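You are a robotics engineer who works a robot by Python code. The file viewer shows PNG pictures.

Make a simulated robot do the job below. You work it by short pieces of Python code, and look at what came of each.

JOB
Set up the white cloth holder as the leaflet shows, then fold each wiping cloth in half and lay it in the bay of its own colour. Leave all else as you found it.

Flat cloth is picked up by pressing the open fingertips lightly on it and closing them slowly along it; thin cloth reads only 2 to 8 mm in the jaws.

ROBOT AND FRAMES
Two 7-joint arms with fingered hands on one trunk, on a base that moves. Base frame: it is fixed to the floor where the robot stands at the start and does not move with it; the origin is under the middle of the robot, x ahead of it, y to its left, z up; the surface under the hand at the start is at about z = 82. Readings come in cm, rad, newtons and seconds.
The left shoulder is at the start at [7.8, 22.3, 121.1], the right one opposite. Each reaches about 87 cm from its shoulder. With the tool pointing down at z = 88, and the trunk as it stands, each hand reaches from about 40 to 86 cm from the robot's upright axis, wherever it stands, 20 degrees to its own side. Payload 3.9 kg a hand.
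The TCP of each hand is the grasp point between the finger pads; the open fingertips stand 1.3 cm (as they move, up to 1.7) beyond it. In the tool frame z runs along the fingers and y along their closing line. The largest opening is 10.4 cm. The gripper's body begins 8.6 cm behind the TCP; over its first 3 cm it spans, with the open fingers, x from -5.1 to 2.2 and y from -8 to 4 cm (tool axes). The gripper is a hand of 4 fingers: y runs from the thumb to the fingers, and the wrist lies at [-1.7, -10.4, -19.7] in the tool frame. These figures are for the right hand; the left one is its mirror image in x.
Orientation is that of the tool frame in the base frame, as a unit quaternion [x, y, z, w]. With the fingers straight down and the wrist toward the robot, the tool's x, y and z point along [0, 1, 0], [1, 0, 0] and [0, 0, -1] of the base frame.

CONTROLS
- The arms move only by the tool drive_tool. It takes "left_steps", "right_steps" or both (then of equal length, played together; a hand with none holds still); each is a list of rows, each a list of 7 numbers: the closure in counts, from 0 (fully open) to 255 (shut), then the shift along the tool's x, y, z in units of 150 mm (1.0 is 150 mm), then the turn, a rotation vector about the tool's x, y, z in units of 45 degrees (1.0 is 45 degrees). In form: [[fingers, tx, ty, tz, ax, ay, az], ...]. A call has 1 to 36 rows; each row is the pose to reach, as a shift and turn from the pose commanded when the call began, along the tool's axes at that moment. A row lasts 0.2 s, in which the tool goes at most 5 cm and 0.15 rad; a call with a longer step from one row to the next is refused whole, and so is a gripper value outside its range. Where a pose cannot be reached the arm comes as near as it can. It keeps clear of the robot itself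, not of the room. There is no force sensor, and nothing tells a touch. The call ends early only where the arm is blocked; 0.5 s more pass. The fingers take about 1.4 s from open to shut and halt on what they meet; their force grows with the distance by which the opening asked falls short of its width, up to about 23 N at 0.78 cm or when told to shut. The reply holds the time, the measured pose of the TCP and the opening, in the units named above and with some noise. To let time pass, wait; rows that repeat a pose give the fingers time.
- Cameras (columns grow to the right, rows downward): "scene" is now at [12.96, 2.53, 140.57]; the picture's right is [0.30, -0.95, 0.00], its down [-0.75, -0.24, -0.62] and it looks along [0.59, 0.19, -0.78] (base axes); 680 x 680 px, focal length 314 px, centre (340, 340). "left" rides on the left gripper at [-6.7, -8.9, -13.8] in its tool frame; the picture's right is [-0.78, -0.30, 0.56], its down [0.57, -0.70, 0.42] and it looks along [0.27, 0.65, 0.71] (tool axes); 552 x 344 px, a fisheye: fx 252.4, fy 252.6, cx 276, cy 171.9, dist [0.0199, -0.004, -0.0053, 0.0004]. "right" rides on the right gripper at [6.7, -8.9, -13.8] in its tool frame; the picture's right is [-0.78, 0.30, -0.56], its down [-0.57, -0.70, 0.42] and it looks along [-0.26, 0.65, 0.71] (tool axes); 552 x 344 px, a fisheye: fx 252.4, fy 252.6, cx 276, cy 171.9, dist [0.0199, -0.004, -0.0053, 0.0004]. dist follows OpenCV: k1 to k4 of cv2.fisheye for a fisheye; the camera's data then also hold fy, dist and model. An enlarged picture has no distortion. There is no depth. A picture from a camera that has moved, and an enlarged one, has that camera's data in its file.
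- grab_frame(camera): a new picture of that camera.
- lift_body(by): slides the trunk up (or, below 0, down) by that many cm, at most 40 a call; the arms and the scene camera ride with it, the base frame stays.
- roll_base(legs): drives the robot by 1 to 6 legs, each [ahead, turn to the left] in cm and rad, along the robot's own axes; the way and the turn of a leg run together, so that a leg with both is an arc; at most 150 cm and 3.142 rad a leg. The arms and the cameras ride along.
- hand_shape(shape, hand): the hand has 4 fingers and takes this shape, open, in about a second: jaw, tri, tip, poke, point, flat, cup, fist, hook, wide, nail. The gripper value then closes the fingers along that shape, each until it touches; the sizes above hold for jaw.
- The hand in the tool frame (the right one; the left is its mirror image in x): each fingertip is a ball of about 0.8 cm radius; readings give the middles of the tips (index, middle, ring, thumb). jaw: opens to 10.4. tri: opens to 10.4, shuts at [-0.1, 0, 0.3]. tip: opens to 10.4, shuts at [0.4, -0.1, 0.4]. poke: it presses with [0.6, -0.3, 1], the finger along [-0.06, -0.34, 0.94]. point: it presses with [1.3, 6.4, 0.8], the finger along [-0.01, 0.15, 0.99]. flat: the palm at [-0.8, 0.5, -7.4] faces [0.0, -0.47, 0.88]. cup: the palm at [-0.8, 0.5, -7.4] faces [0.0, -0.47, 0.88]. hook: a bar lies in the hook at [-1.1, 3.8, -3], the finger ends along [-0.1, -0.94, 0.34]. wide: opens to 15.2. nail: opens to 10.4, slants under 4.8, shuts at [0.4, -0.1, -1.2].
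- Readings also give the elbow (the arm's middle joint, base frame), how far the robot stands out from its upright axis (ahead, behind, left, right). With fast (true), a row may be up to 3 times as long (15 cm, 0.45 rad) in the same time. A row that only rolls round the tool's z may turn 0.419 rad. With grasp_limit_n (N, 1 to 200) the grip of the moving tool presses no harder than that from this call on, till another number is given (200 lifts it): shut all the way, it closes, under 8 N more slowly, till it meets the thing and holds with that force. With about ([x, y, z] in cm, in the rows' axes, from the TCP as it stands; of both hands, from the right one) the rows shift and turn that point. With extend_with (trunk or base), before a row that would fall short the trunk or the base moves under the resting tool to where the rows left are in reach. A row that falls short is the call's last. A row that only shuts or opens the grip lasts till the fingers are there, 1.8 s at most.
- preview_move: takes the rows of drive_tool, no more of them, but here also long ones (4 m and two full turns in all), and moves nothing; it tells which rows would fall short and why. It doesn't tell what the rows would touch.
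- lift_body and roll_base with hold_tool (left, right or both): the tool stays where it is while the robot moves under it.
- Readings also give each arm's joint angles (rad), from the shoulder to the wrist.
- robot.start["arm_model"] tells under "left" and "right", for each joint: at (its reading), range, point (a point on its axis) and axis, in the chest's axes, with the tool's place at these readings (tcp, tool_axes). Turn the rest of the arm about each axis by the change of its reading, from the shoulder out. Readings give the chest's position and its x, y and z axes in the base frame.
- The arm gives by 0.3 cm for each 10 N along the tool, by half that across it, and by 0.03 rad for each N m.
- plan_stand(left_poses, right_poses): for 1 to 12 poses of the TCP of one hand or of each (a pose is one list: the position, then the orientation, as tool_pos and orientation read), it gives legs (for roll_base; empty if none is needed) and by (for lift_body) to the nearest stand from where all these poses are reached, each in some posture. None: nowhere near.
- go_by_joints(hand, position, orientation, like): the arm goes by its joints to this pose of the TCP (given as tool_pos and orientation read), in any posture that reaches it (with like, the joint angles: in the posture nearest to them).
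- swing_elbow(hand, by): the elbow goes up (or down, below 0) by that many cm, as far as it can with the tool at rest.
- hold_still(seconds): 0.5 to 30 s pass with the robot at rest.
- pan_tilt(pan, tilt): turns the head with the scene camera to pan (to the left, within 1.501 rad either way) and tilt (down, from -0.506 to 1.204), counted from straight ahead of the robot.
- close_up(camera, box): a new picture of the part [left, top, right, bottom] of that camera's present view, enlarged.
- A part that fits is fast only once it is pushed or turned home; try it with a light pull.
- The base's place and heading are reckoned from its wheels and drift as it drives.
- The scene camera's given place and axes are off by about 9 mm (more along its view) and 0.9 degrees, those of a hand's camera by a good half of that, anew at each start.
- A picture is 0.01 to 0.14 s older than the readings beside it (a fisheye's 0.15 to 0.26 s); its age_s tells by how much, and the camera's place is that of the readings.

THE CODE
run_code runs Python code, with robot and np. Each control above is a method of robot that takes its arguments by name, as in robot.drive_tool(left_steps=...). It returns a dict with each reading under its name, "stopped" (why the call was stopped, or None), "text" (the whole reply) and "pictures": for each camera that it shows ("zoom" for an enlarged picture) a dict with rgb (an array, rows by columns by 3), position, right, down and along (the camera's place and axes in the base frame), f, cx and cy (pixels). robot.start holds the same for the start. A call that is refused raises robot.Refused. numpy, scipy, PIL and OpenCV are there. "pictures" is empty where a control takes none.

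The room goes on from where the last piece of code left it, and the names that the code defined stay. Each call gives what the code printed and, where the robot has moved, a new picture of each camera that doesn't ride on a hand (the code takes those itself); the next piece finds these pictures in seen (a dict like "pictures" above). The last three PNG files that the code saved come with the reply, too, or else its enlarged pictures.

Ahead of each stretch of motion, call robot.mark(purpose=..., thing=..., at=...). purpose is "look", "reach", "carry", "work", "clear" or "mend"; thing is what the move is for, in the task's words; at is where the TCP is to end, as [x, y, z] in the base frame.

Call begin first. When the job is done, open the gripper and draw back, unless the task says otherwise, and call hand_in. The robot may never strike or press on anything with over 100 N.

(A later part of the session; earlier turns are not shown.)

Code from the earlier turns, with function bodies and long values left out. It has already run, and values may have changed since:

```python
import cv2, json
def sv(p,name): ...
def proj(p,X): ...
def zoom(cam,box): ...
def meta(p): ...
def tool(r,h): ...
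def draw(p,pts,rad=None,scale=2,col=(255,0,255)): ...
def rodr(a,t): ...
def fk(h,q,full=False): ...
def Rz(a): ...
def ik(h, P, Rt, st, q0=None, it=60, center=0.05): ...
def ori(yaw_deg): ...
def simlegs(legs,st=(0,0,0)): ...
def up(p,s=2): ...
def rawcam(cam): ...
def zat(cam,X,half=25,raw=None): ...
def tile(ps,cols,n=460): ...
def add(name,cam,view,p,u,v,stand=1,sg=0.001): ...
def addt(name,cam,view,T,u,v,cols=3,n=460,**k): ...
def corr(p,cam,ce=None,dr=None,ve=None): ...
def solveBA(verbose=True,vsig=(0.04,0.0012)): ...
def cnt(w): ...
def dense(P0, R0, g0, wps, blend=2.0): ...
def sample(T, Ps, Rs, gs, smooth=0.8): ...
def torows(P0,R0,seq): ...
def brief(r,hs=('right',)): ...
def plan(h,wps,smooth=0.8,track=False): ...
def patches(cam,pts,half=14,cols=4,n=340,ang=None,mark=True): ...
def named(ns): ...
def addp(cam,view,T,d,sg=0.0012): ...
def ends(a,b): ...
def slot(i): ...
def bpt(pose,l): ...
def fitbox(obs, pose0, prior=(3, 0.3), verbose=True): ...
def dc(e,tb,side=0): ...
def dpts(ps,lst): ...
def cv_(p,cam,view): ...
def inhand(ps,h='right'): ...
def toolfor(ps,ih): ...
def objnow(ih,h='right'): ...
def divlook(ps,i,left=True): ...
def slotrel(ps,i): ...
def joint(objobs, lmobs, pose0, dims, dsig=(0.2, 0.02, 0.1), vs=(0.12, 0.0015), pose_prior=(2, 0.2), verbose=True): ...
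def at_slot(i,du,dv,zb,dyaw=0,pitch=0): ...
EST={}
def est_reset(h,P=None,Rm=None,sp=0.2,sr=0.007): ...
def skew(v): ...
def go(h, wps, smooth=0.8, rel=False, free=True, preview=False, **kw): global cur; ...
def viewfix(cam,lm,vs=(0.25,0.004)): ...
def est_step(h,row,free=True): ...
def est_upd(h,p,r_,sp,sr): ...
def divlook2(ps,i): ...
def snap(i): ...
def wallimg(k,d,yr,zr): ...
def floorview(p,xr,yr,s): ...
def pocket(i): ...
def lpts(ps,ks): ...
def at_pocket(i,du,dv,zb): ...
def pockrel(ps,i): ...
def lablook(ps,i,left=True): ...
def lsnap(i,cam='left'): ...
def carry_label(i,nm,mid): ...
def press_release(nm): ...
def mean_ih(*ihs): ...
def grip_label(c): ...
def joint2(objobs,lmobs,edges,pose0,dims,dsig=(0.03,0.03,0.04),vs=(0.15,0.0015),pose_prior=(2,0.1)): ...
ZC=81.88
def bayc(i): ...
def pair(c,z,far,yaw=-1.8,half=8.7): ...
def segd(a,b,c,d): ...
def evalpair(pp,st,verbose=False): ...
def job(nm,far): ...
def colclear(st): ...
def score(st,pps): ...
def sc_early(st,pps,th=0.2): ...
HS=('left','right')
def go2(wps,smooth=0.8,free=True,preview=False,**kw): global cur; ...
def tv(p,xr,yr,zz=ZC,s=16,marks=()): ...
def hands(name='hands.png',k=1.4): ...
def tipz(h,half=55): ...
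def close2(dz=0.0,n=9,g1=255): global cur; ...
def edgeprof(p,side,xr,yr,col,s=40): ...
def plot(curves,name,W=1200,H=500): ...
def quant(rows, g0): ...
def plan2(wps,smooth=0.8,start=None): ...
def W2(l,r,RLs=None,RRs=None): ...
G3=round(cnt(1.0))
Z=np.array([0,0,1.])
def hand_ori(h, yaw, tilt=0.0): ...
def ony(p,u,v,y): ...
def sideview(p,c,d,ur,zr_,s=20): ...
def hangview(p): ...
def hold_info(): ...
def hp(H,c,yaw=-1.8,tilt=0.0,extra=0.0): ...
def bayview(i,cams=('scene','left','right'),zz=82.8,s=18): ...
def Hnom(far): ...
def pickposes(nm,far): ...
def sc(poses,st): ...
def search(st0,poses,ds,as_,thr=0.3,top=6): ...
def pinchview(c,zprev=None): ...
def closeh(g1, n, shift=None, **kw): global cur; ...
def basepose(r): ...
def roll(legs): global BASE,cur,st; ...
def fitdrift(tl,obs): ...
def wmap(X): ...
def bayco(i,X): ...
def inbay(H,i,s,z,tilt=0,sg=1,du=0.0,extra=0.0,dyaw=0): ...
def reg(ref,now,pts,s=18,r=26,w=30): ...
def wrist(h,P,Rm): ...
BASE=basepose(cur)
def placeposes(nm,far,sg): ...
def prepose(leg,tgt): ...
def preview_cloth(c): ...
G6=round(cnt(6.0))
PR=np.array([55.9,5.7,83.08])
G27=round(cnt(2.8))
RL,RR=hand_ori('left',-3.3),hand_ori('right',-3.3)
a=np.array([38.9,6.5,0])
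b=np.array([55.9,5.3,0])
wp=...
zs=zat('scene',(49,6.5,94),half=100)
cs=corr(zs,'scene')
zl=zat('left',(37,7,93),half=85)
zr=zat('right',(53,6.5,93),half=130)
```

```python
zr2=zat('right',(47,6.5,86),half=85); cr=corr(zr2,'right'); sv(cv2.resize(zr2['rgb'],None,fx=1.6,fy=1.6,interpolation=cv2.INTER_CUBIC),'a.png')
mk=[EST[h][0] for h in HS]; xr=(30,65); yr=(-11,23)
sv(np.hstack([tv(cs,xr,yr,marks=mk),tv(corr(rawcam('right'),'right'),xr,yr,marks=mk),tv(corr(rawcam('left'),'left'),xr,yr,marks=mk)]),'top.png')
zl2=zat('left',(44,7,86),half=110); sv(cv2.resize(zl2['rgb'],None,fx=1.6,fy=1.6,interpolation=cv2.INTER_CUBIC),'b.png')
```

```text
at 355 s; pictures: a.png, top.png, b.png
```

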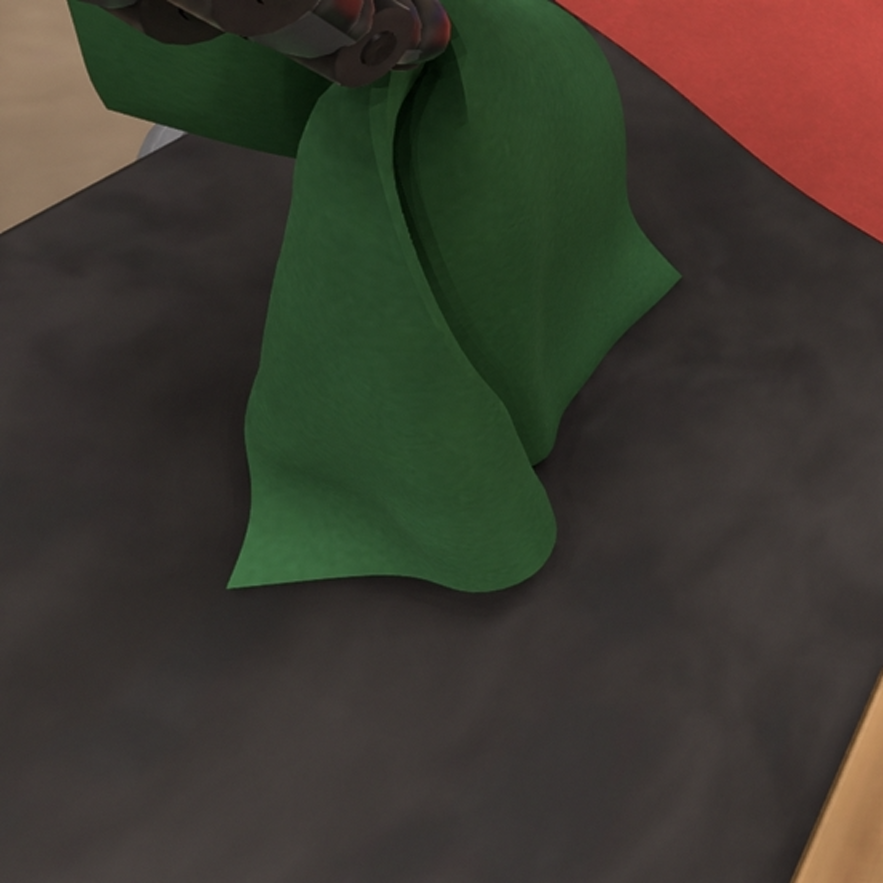

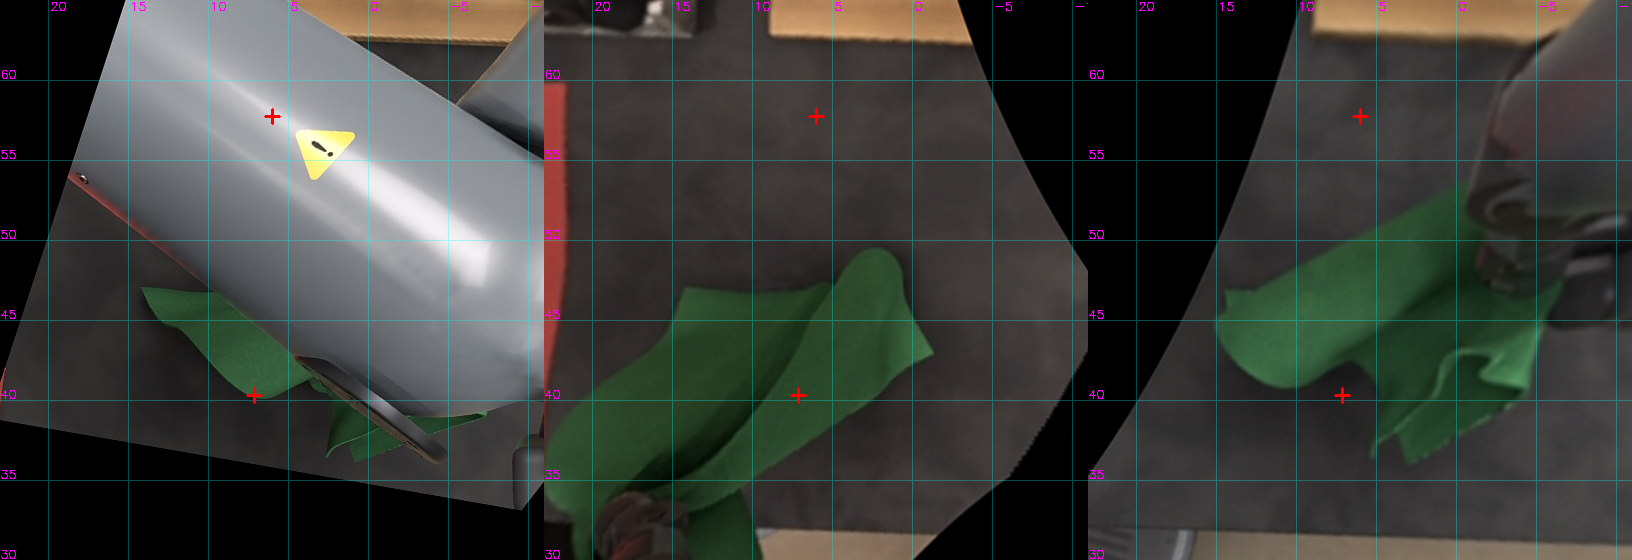

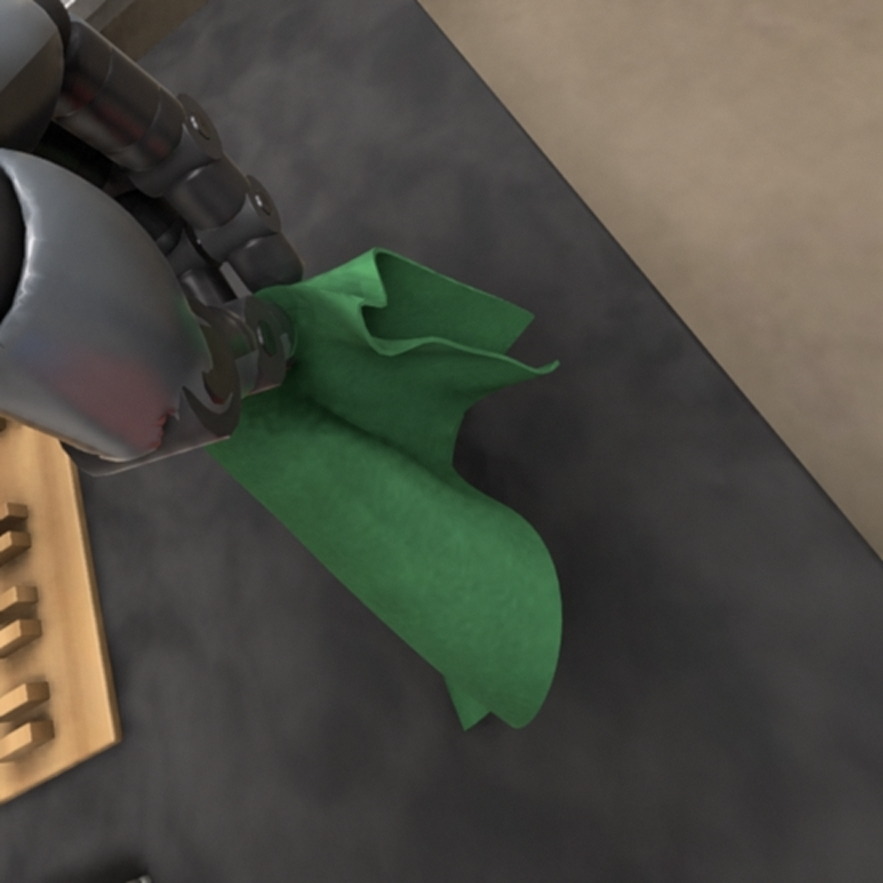

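```python
st=tuple(BASE)+(121,)
for P in ([33,4.5,90],[31,4.5,88],[29.5,4,87]):
    print(P); print(evalpair({'left':(np.array(P,float),RL),'right':(np.array([43.5,3,83.]),RR)},st,True))
    rows,_=plan2([(W2(P,[50,2,93]),None,3)]); print(robot.preview_move(left_steps=rows['left'],right_steps=rows['right'])['text'].split('\n')[0])
nb=simlegs([(-9,0)],BASE); print(nb)
for P in ([31,4.5,88],[29.5,4,87]):
    print(evalpair({'left':(np.array(P,float),RL),'right':(np.array([43.5,3,83.]),RR)},tuple(nb)+(121,),True))
```

```text
[33, 4.5, 90]
     left [ 1.07 -0.07 -1.53  1.83  0.55 -1.17  0.83] err 0.00 mg 0.33 el [ 54.09  44.22 106.4 ] body 3.6 dd 17.7
     right [-0.32  1.19 -0.05  2.2   1.71 -1.34 -1.38] err 0.00 mg 0.31 el [ 10.13  -7.83 110.26] body 26.5 dd 17.7
0.23757766335946318
every row is in reach
[31, 4.5, 88]
     left [ 0.97 -0.12 -1.57  1.79  0.46 -1.18  0.81] err 0.00 mg 0.28 el [ 51.86  44.26 103.92] body 2.0 dd 18.7
     right [-0.32  1.19 -0.05  2.2   1.71 -1.34 -1.38] err 0.00 mg 0.31 el [ 10.13  -7.83 110.26] body 26.5 dd 18.7
0.13328370315064753
every row is in reach
[29.5, 4, 87]
     left [ 0.92 -0.17 -1.6   1.74  0.42 -1.18  0.8 ] err 0.00 mg 0.23 el [ 50.33  43.76 102.96] body 1.3 dd 19.0
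     right [-0.32  1.19 -0.05  2.2   1.71 -1.34 -1.38] err 0.00 mg 0.31 el [ 10.13  -7.83 110.26] body 26.5 dd 19.0
0.08949245230857071
every row is in reach
[11.53 42.77 -0.27]
     left [ 1.01 -0.05 -1.44  1.68  0.6  -1.08  0.6 ] err 0.00 mg 0.35 el [ 45.13  47.74 105.1 ] body 10.5 dd 18.3
     right [ 0.09  1.15 -0.31  1.93  1.75 -1.39 -1.38] err 0.00 mg 0.58 el [  9.85  -6.92 108.83] body 33.7 dd 18.3
0.3497932597601618
     left [ 0.99 -0.09 -1.47  1.64  0.57 -1.07  0.63] err 0.00 mg 0.31 el [ 44.21  47.05 104.66] body 9.5 dd 18.5
     right [ 0.09  1.15 -0.31  1.93  1.75 -1.39 -1.38] err 0.00 mg 0.58 el [  9.85  -6.92 108.83] body 33.7 dd 18.5
0.3113584023576888
at 355 s; pictures: scene
```

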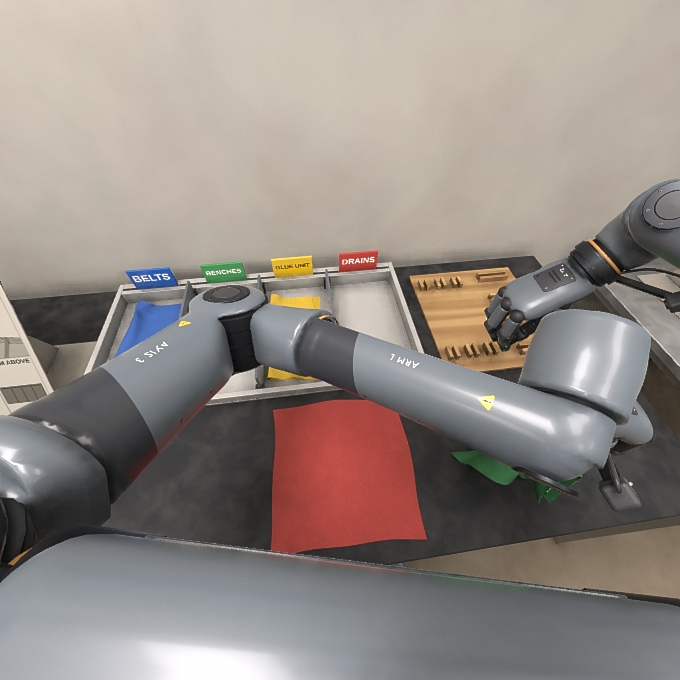

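```python
robot.mark(purpose='mend',thing='green cloth',at=[30.5,4.5,88.5])
cur=robot.roll_base(legs=[[-9.0,0.0]],hold_tool='both'); brief(cur,HS); BASE=basepose(cur); st=tuple(BASE)+(121,); print(BASE)
for h in HS:
    print(h,tool(cur,h)[0]-EST[h][0]); EST[h][2]=EST[h][2]+np.diag([0.3**2,0.3**2,0.1**2,0.003**2,0.003**2,0.005**2]); est_upd(h,*tool(cur,h),0.2,0.005)
wp=[(W2([34.3,5.5,94.5],[52.5,2.5,96]),{'right':G3},1.8),(W2([30.5,4.5,88.5],[48.5,0,92]),None,1.6)]
go2(wp,preview=True)
go2(wp,smooth=0.8)
def look3(xr,yr,c):
    zq=corr(zat('scene',c,half=110),'scene'); mk=[EST[h][0] for h in HS]
    sv(np.hstack([tv(zq,xr,yr,marks=mk),tv(corr(rawcam('right'),'right'),xr,yr,marks=mk),tv(corr(rawcam('left'),'left'),xr,yr,marks=mk)]),'top.png')
    sv(zq,'z.png'); hands()
look3((24,59),(-13,21),(42,5,84))
```

```text
t 357.5 stopped None chest [12.01, 42.57, 120.78]
left [ 40.68   6.87 101.07] rpy [  0.     0.   -93.32] w 0.64 elbow [51.44, 50.48, 112.52] q [1.232, 0.171, -1.154, 1.845, 0.969, -1.218, 0.475]
   tips [[-0.81, 1.08, 0.39], [1.15, 1.03, 0.3], [3.02, 0.63, 0.1], [-0.04, -0.43, 0.06]]
right [ 58.17   5.94 101.03] rpy [ 0.11  0.   86.56] w 0.13 elbow [24.44, -8.03, 116.62] q [0.867, 1.15, -0.621, 1.67, 1.993, -1.532, -1.129]
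   tips [[0.75, 0.81, 0.24], [-1.06, 0.61, 0.29], [-3.0, 0.4, 0.04], [0.01, 0.14, -0.1]]
[12.01 42.57 -0.27]
left [ 0.38 -0.25  0.06]
right [ 0.45 -0.08  0.02]
13 every row is in reach
left fingertips at the last pose, as now bent (base frame): [[29.8, 3.5, 88.2], [31.7, 3.5, 88.3], [33.6, 3.8, 88.5], [30.7, 5.0, 88.6]]
right fingertips at the last pose, as now bent (base frame): [[48.0, 0.8, 91.7], [49.8, 0.5, 91.7], [51.7, 0.2, 92.0], [48.7, 0.0, 92.1]]
t 360.6 stopped None chest [12.0, 42.57, 120.82]
left [30.7   4.36 88.64] rpy [  0.11   0.   -93.32] w 0.64 elbow [47.2, 46.64, 107.93] q [1.145, -0.024, -1.501, 1.709, 0.663, -1.03, 0.724]
   tips [[-0.81, 1.08, 0.39], [1.15, 1.03, 0.3], [3.02, 0.63, 0.1], [-0.04, -0.43, 0.06]]
right [48.59 -0.08 91.83] rpy [ 0.    0.   86.56] w 1.11 elbow [14.96, -9.69, 116.83] q [0.48, 1.381, -0.536, 1.82, 2.049, -1.382, -1.381]
   tips [[0.84, 1.24, 0.42], [-1.07, 1.2, 0.4], [-3.07, 1.34, -0.07], [-0.03, -1.42, 0.32]]
["left joints allow a turn about the tool's z of: [1.222, -0.698]", "right joints allow a turn about the tool's z of: [1.047, -2.094]"]
    left meas-cmd [ 0.2  -0.14  0.14] [-0.   -0.12 -0.01]
    right meas-cmd [ 0.09 -0.08 -0.17] [ 0.   -0.04 -0.04]
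at 361 s; pictures: scene, top.png, z.png, hands.png
```

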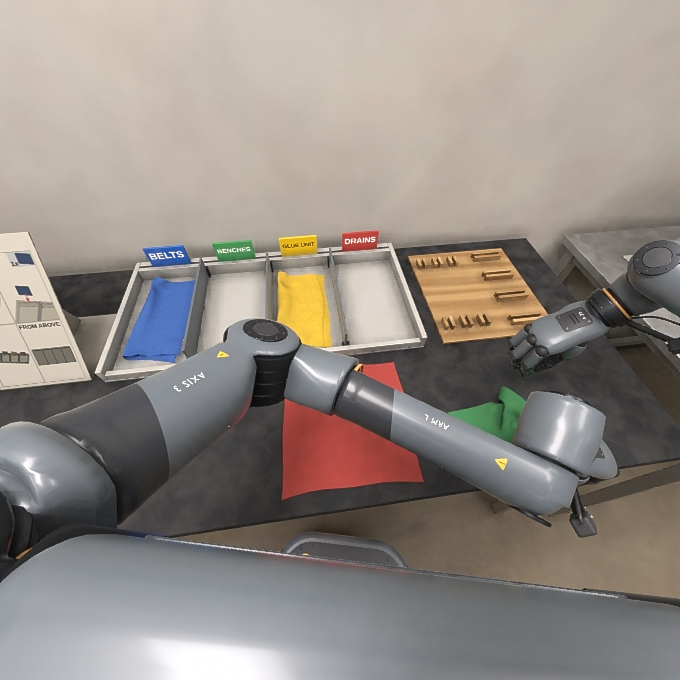

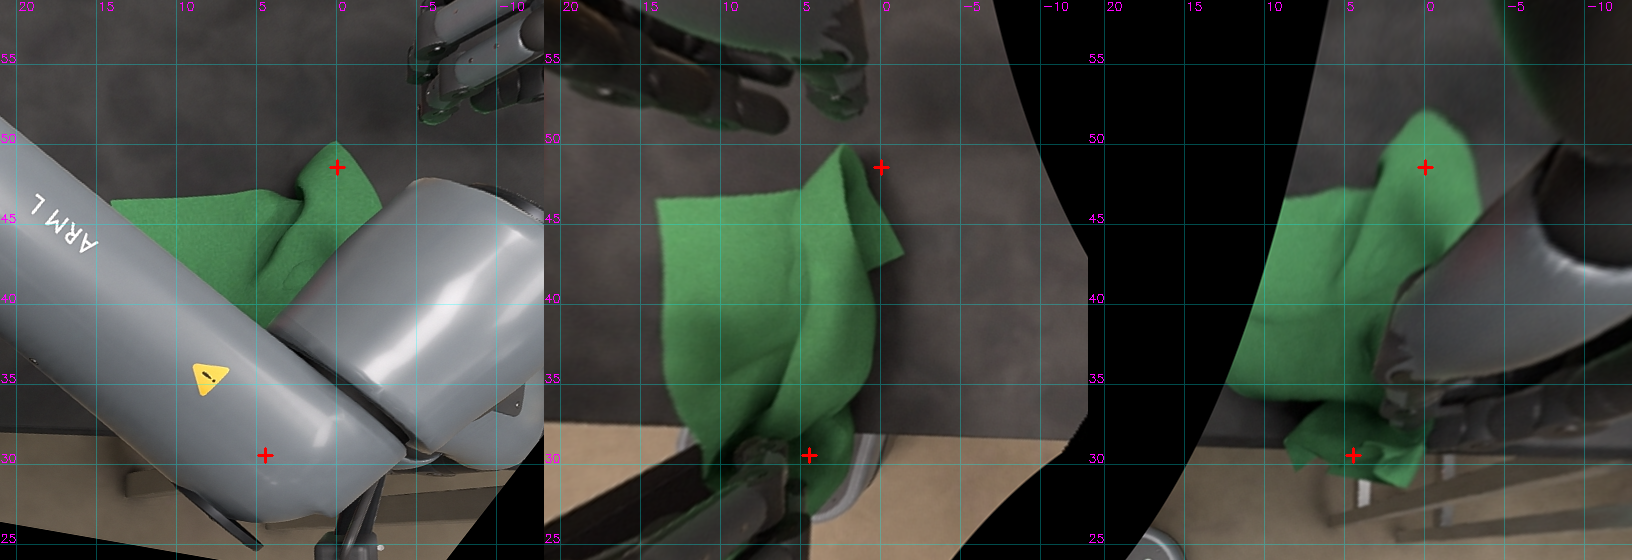

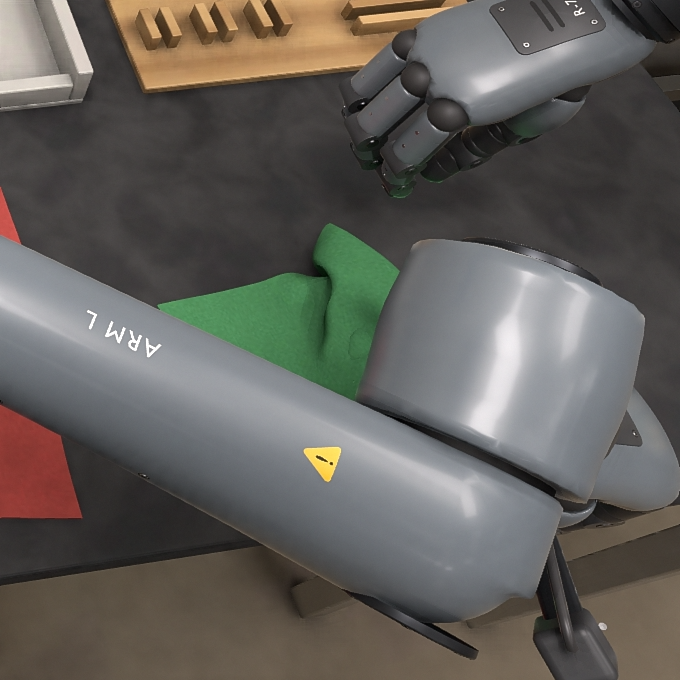

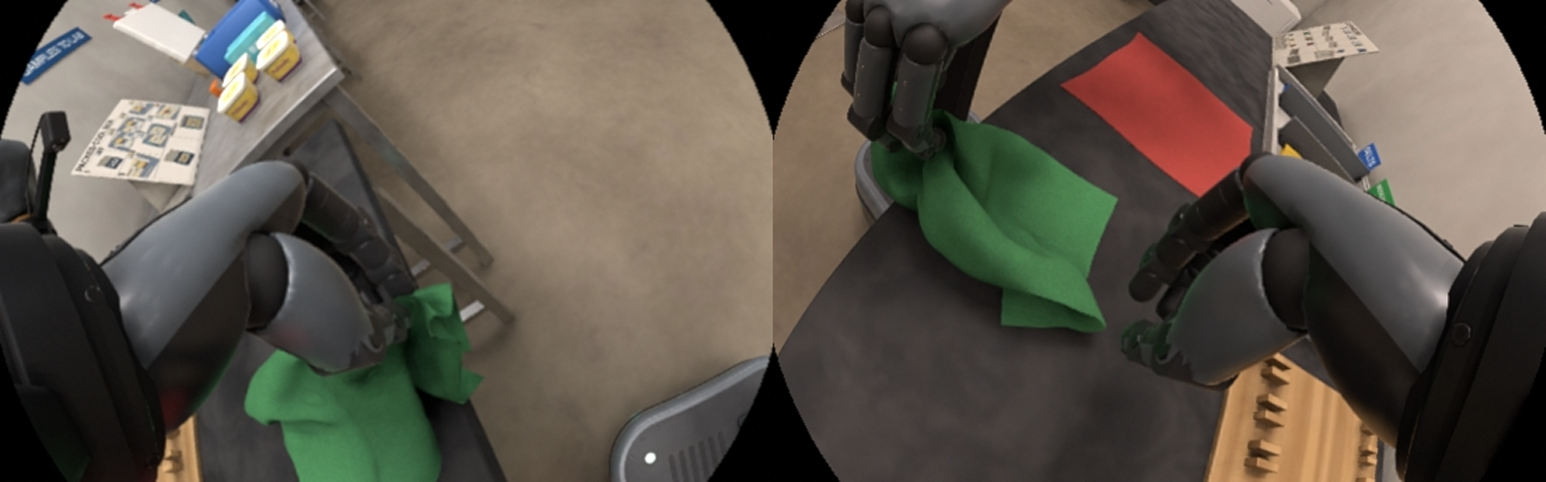

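```python
zr2=zat('right',(44,2,83),half=50); cr=corr(zr2,'right')
im=cv2.resize(zr2['rgb'],None,fx=1.6,fy=1.6,interpolation=cv2.INTER_CUBIC)
for X in [(43.2,-1.4),(43.2,0.7),(45,1.2),(43.2,2),(47,1.2)]:
    u,v=proj(cr,np.array([X[0],X[1],ZC]))[0]*1.6; cv2.circle(im,(int(u),int(v)),4,(255,0,0),-1); cv2.putText(im,str(X),(int(u)+5,int(v)+18),0,0.45,(255,255,0),1)
sv(im,'a.png')
zs=zat('scene',(46,2,83),half=30); sv(zs,'b.png'); print(cr['position'])
```

```text
[ 42.1   -8.62 105.18]
at 361 s; pictures: a.png, b.png
```

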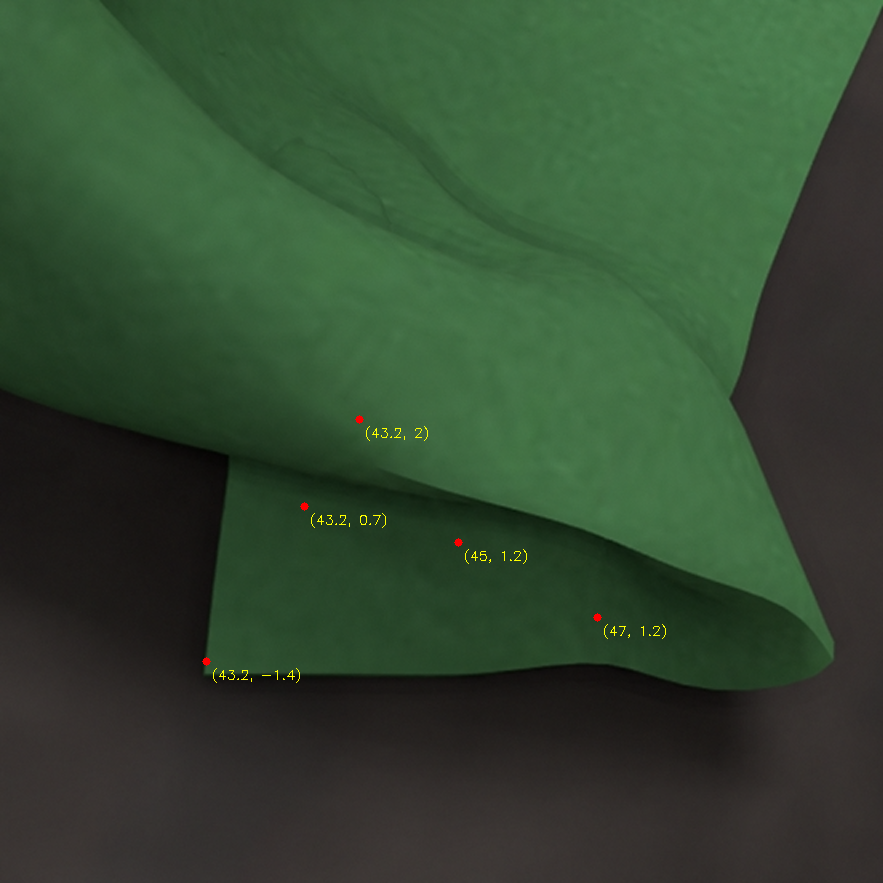

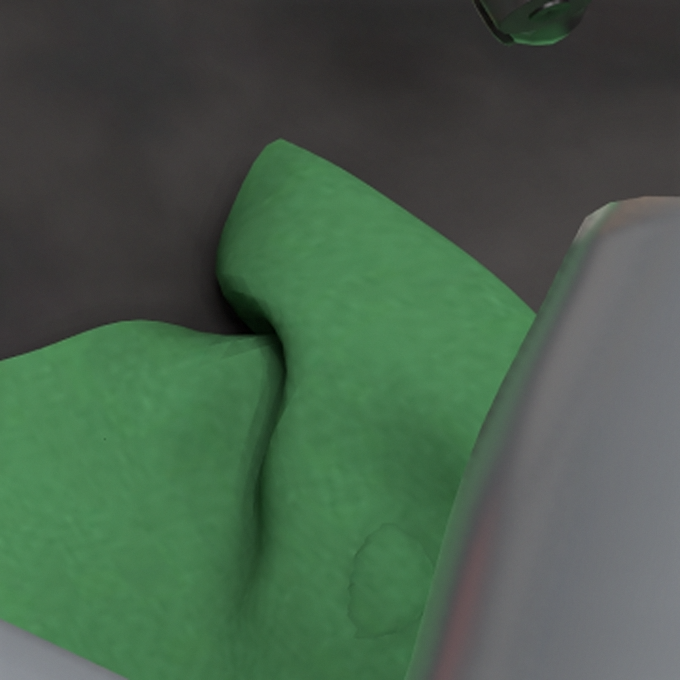

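```python
robot.mark(purpose='mend',thing='green cloth',at=[45.0,-6.5,83.05])
RRd=hand_ori('right',-3.3,-1.5)
def R1(P,Rm=None): return {'right':(np.array(P,float),Rm)}
wp=[(R1([44.3,-4.0,86],RRd),None,2.2),(R1([44,-3.2,83.75]),None,1.2),(R1([43.95,-0.6,83.7]),None,0.9),(R1([43.95,-0.6,83.08]),None,0.3),(R1([43.95,-0.6,83.08]),None,0.3,0.6),(R1([44.8,-6.5,83.08]),None,0.6)]
go2(wp,smooth=0.4,free=False)
look3((24,59),(-15,19),(42,3,84))
```

```text
t 365.4 stopped None chest [11.91, 42.66, 120.96]
left [30.58  4.53 88.66] rpy [  0.11   0.   -93.32] w 0.64 elbow [47.2, 46.64, 107.93] q [1.143, -0.026, -1.501, 1.71, 0.661, -1.03, 0.726]
   tips [[-0.81, 1.08, 0.39], [1.15, 1.03, 0.3], [3.02, 0.63, 0.1], [-0.04, -0.43, 0.06]]
right [44.78 -6.36 83.33] rpy [ 0.31  1.27 86.68] w 1.15 elbow [13.57, -9.05, 115.0] q [0.36, 1.347, -0.588, 1.637, 1.998, -1.351, -1.634]
   tips [[0.81, 1.55, 0.38], [-1.11, 1.22, 0.45], [-3.07, 1.34, -0.07], [-0.03, -1.42, 0.32]]
["left joints allow a turn about the tool's z of: [1.222, -0.698]", "right joints allow a turn about the tool's z of: [1.047, -1.92]"]
    left meas-cmd [-0.01  0.09  0.13] [ 0.01 -0.09 -0.02]
    right meas-cmd [-0.02  0.14  0.25] [ 0.25  0.29 -0.03]
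at 365 s; pictures: scene, top.png, z.png, hands.png
```

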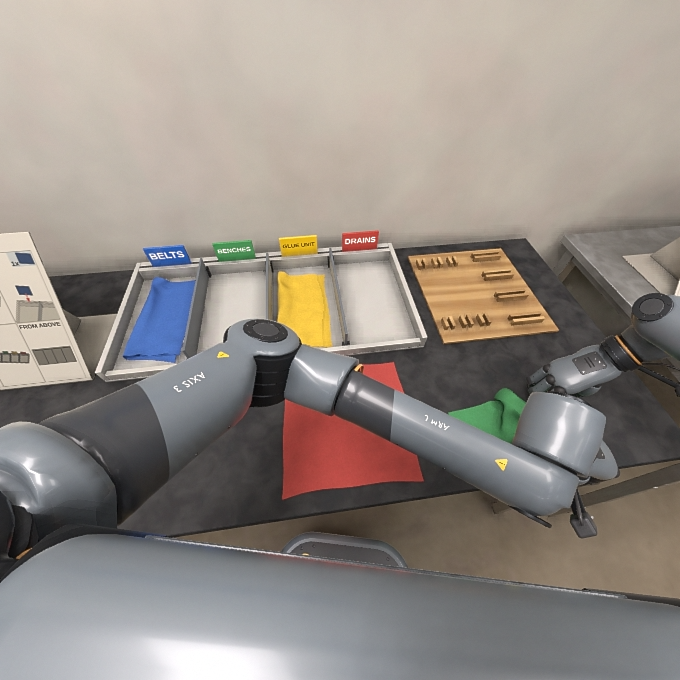

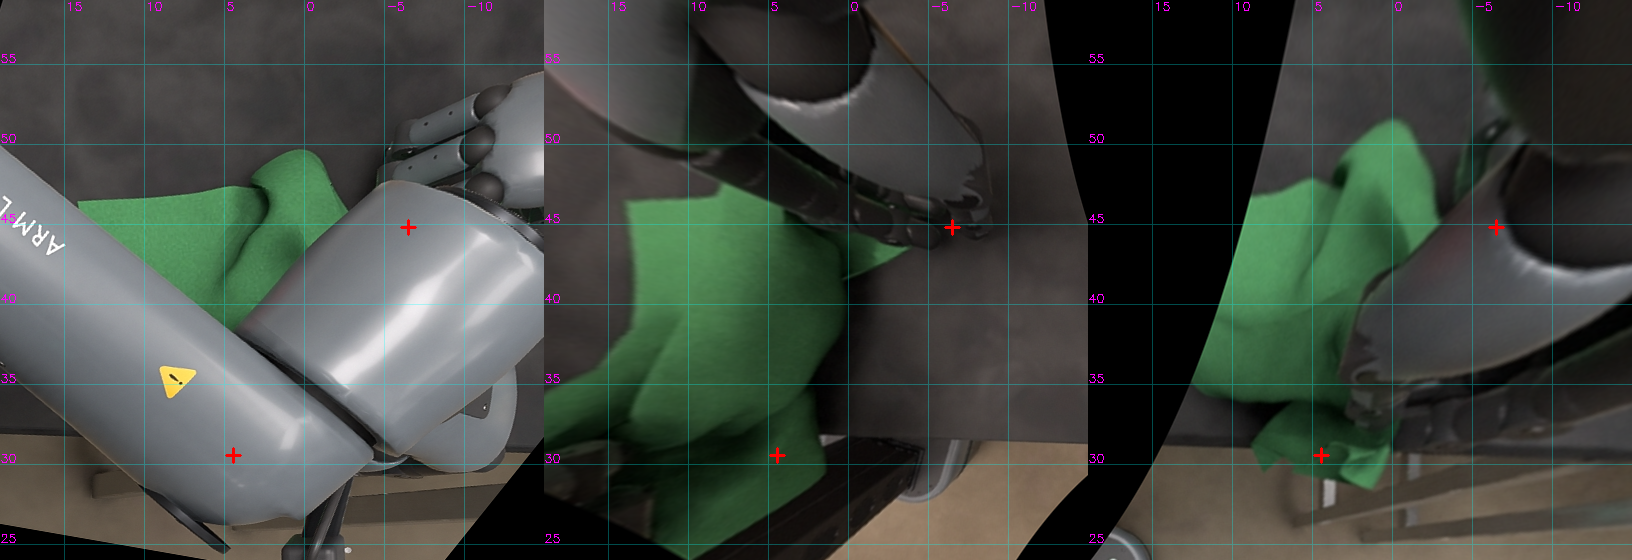

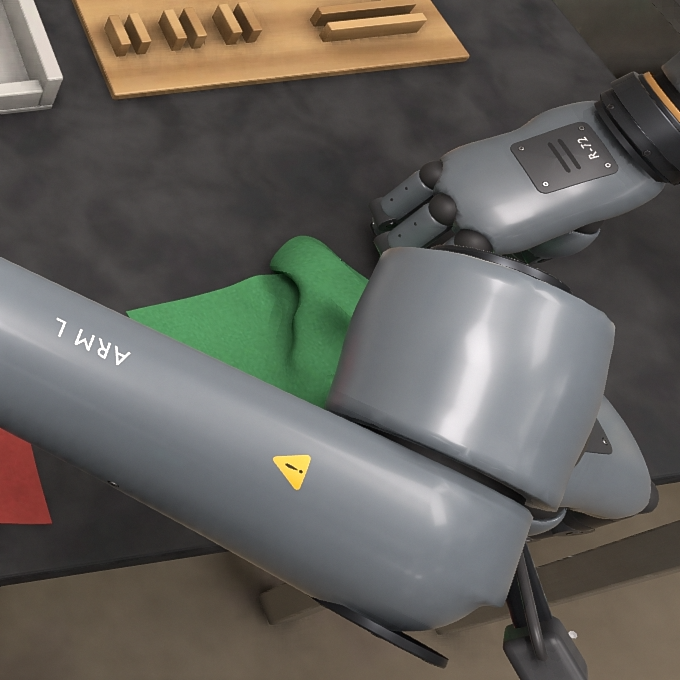

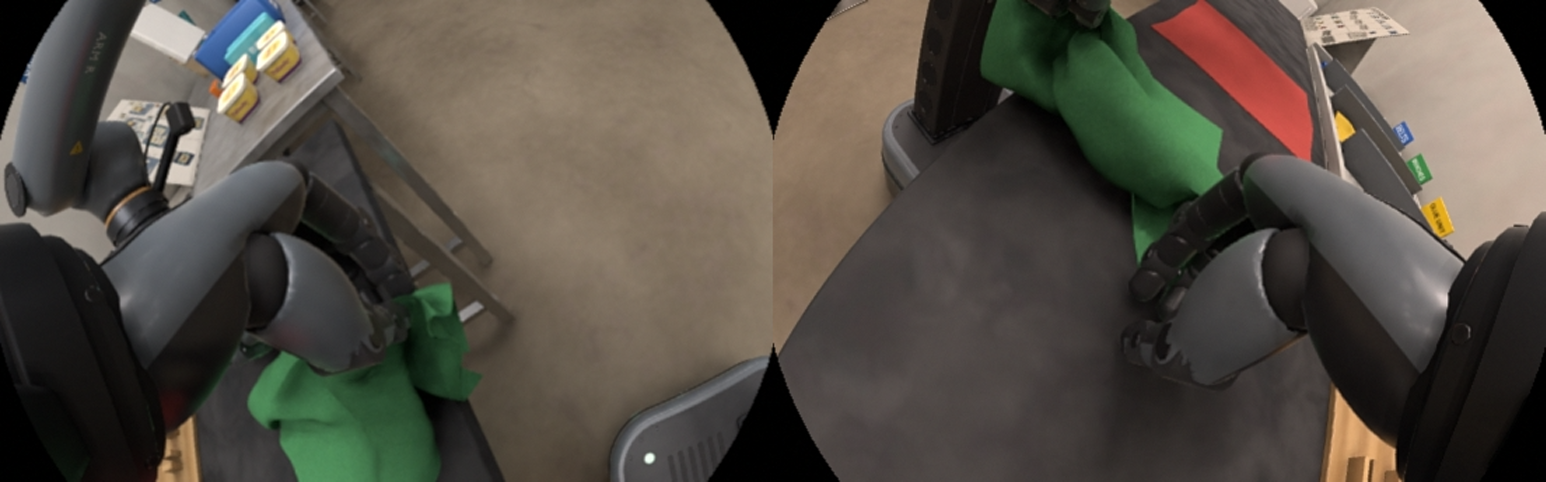

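```python
robot.mark(purpose='mend',thing='green cloth',at=[44.8,-10.5,83.1])
wp=[(R1([44.9,-6.0,84.3]),None,1.0),(R1([45.1,-2.0,84.2]),None,1.6),(R1([45.1,0.3,83.8]),None,1.0),(R1([45.1,0.3,83.12]),None,0.35),(R1([45.1,0.3,83.12]),None,0.3,0.5),(R1([44.8,-10.5,83.12]),None,0.6),(R1([45.0,-10.5,85.5]),None,1.2)]
go2(wp,smooth=0.4,free=False)
look3((24,59),(-15,19),(42,3,84))
```

```text
t 372.1 stopped None chest [11.84, 42.48, 120.87]
left [30.63  4.36 88.55] rpy [  0.     0.   -93.32] w 0.64 elbow [47.2, 46.64, 107.93] q [1.145, -0.024, -1.501, 1.71, 0.663, -1.031, 0.726]
   tips [[-0.81, 1.08, 0.39], [1.15, 1.03, 0.3], [3.02, 0.63, 0.1], [-0.04, -0.43, 0.06]]
right [ 45.02 -10.49  85.52] rpy [ 0.19  1.38 86.68] w 0.83 elbow [14.28, -9.39, 115.14] q [0.412, 1.351, -0.567, 1.513, 2.023, -1.454, -1.703]
   tips [[0.81, 1.35, 0.33], [-1.11, 1.22, 0.45], [-3.07, 1.34, -0.07], [-0.03, -1.42, 0.32]]
["left joints allow a turn about the tool's z of: [1.222, -0.698]", "right joints allow a turn about the tool's z of: [1.222, -1.745]"]
    left meas-cmd [ 0.04 -0.08  0.02] [ 0.01  0.03 -0.02]
    right meas-cmd [0.02 0.01 0.02] [ 0.13  0.18 -0.03]
at 372 s; pictures: scene, top.png, z.png, hands.png
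```

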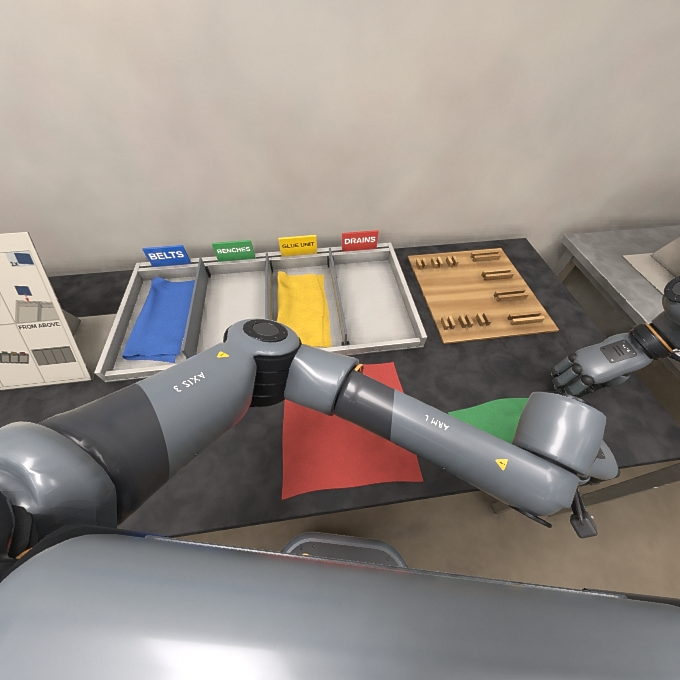

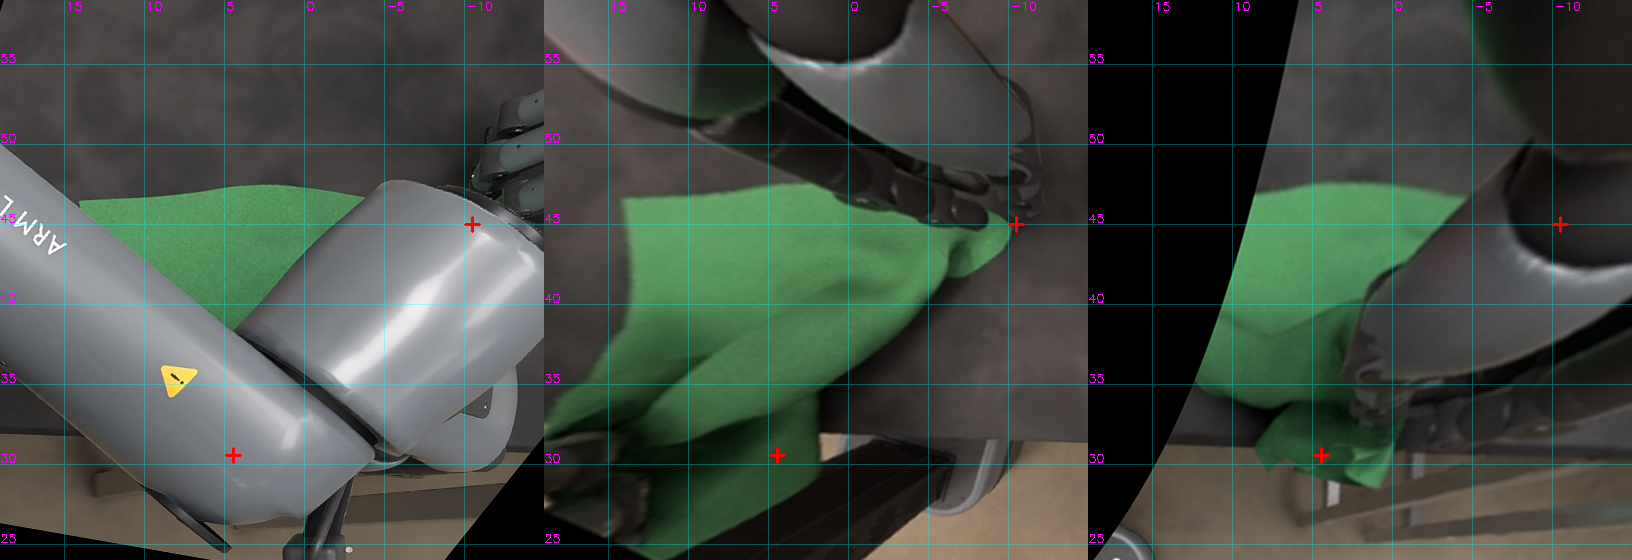

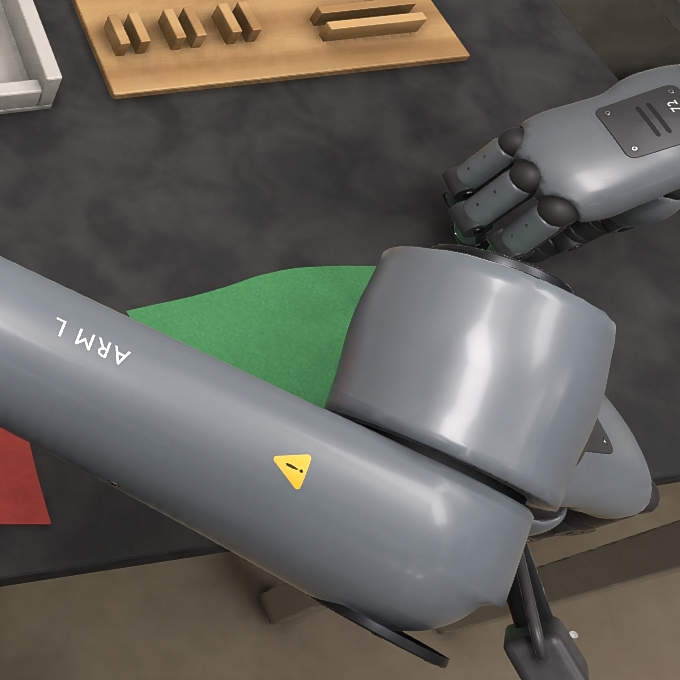

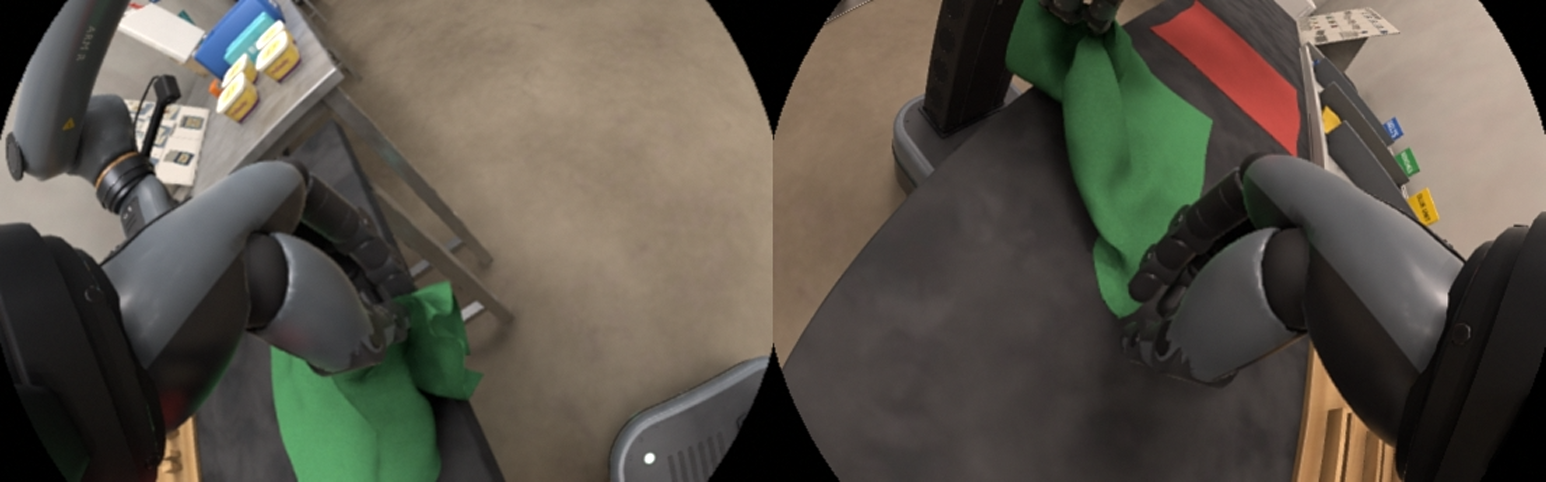

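```python
robot.mark(purpose='mend',thing='green cloth',at=[43.3,1.6,83.1])
RR=hand_ori('right',-2.0,-0.1); G66=round(cnt(6.8)); PR=np.array([43.3,1.6,83.07])
go2([(R1([44.5,-6,87.0]),{'right':round(cnt(3))},2.5),(R1([43.4,1.2,86],RR),{'right':G66},2.5),(R1(PR+0.9*Z),None,1.3),(R1(PR),None,0.4)],smooth=0.5,free=False)
pA=corr(rawcam('right'),'right')
robot.mark(purpose='work',thing='green cloth',at=list(map(float,PR)))
closeh({'right':G66+72},7)
xr,yr=(28,55),(-15,19); mk=[EST[h][0] for h in HS]
sv(np.hstack([tv(pA,xr,yr,marks=mk),tv(corr(rawcam('right'),'right'),xr,yr,marks=mk),tv(corr(zat('scene',(42,3,84),half=110),'scene'),xr,yr,marks=mk)]),'top.png')
sv(np.hstack([tipz('right',80),zat('left',(43,2,83),half=45)['rgb']]),'tips.png')
```

```text
t 374.6 stopped None chest [11.89, 42.59, 120.59]
left [30.64  4.6  88.61] rpy [  0.11   0.   -93.32] w 0.64 elbow [47.3, 46.68, 108.19] q [1.147, -0.023, -1.497, 1.716, 0.665, -1.035, 0.726]
   tips [[-0.81, 1.08, 0.39], [1.15, 1.03, 0.3], [3.02, 0.63, 0.1], [-0.04, -0.43, 0.06]]
right [43.34  1.55 83.25] rpy [-0.34 -0.24 87.82] w 6.99 elbow [11.73, -9.5, 116.0] q [0.291, 1.412, -0.604, 1.915, 1.995, -1.192, -1.497]
   tips [[1.16, 4.05, 0.36], [-1.12, 4.17, 0.39], [-3.34, 4.25, 0.11], [-0.06, -4.19, 0.32]]
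["left joints allow a turn about the tool's z of: [1.222, -0.698]", "right joints allow a turn about the tool's z of: [0.873, -2.269]"]
    left meas-cmd [0.05 0.16 0.08] [ 0.01 -0.09 -0.02]
    right meas-cmd [ 0.04 -0.05  0.18] [ 0.32 -0.35 -0.18]
t 379.2 stopped None chest [11.91, 42.62, 120.59]
left [30.67  4.63 88.64] rpy [  0.11   0.   -93.32] w 0.64 elbow [47.3, 46.68, 108.19] q [1.147, -0.023, -1.497, 1.716, 0.665, -1.035, 0.726]
   tips [[-0.81, 1.08, 0.39], [1.15, 1.03, 0.3], [3.02, 0.63, 0.1], [-0.04, -0.43, 0.06]]
right [43.32  1.64 83.3 ] rpy [-0.23 -0.   87.94] w 2.69 elbow [11.73, -9.5, 116.0] q [0.291, 1.412, -0.607, 1.918, 1.99, -1.192, -1.492]
   tips [[0.82, 1.97, 0.24], [-1.06, 2.06, 0.31], [-3.15, 1.81, 0.15], [0.04, -1.56, 0.12]]
["left joints allow a turn about the tool's z of: [1.222, -0.698]", "right joints allow a turn about the tool's z of: [0.873, -2.269]"]
    left meas-cmd [0.08 0.19 0.11] [ 0.01 -0.09 -0.02]
    right meas-cmd [0.02 0.04 0.23] [ 0.1  -0.23 -0.06]
at 379 s; pictures: scene, top.png, tips.png
```

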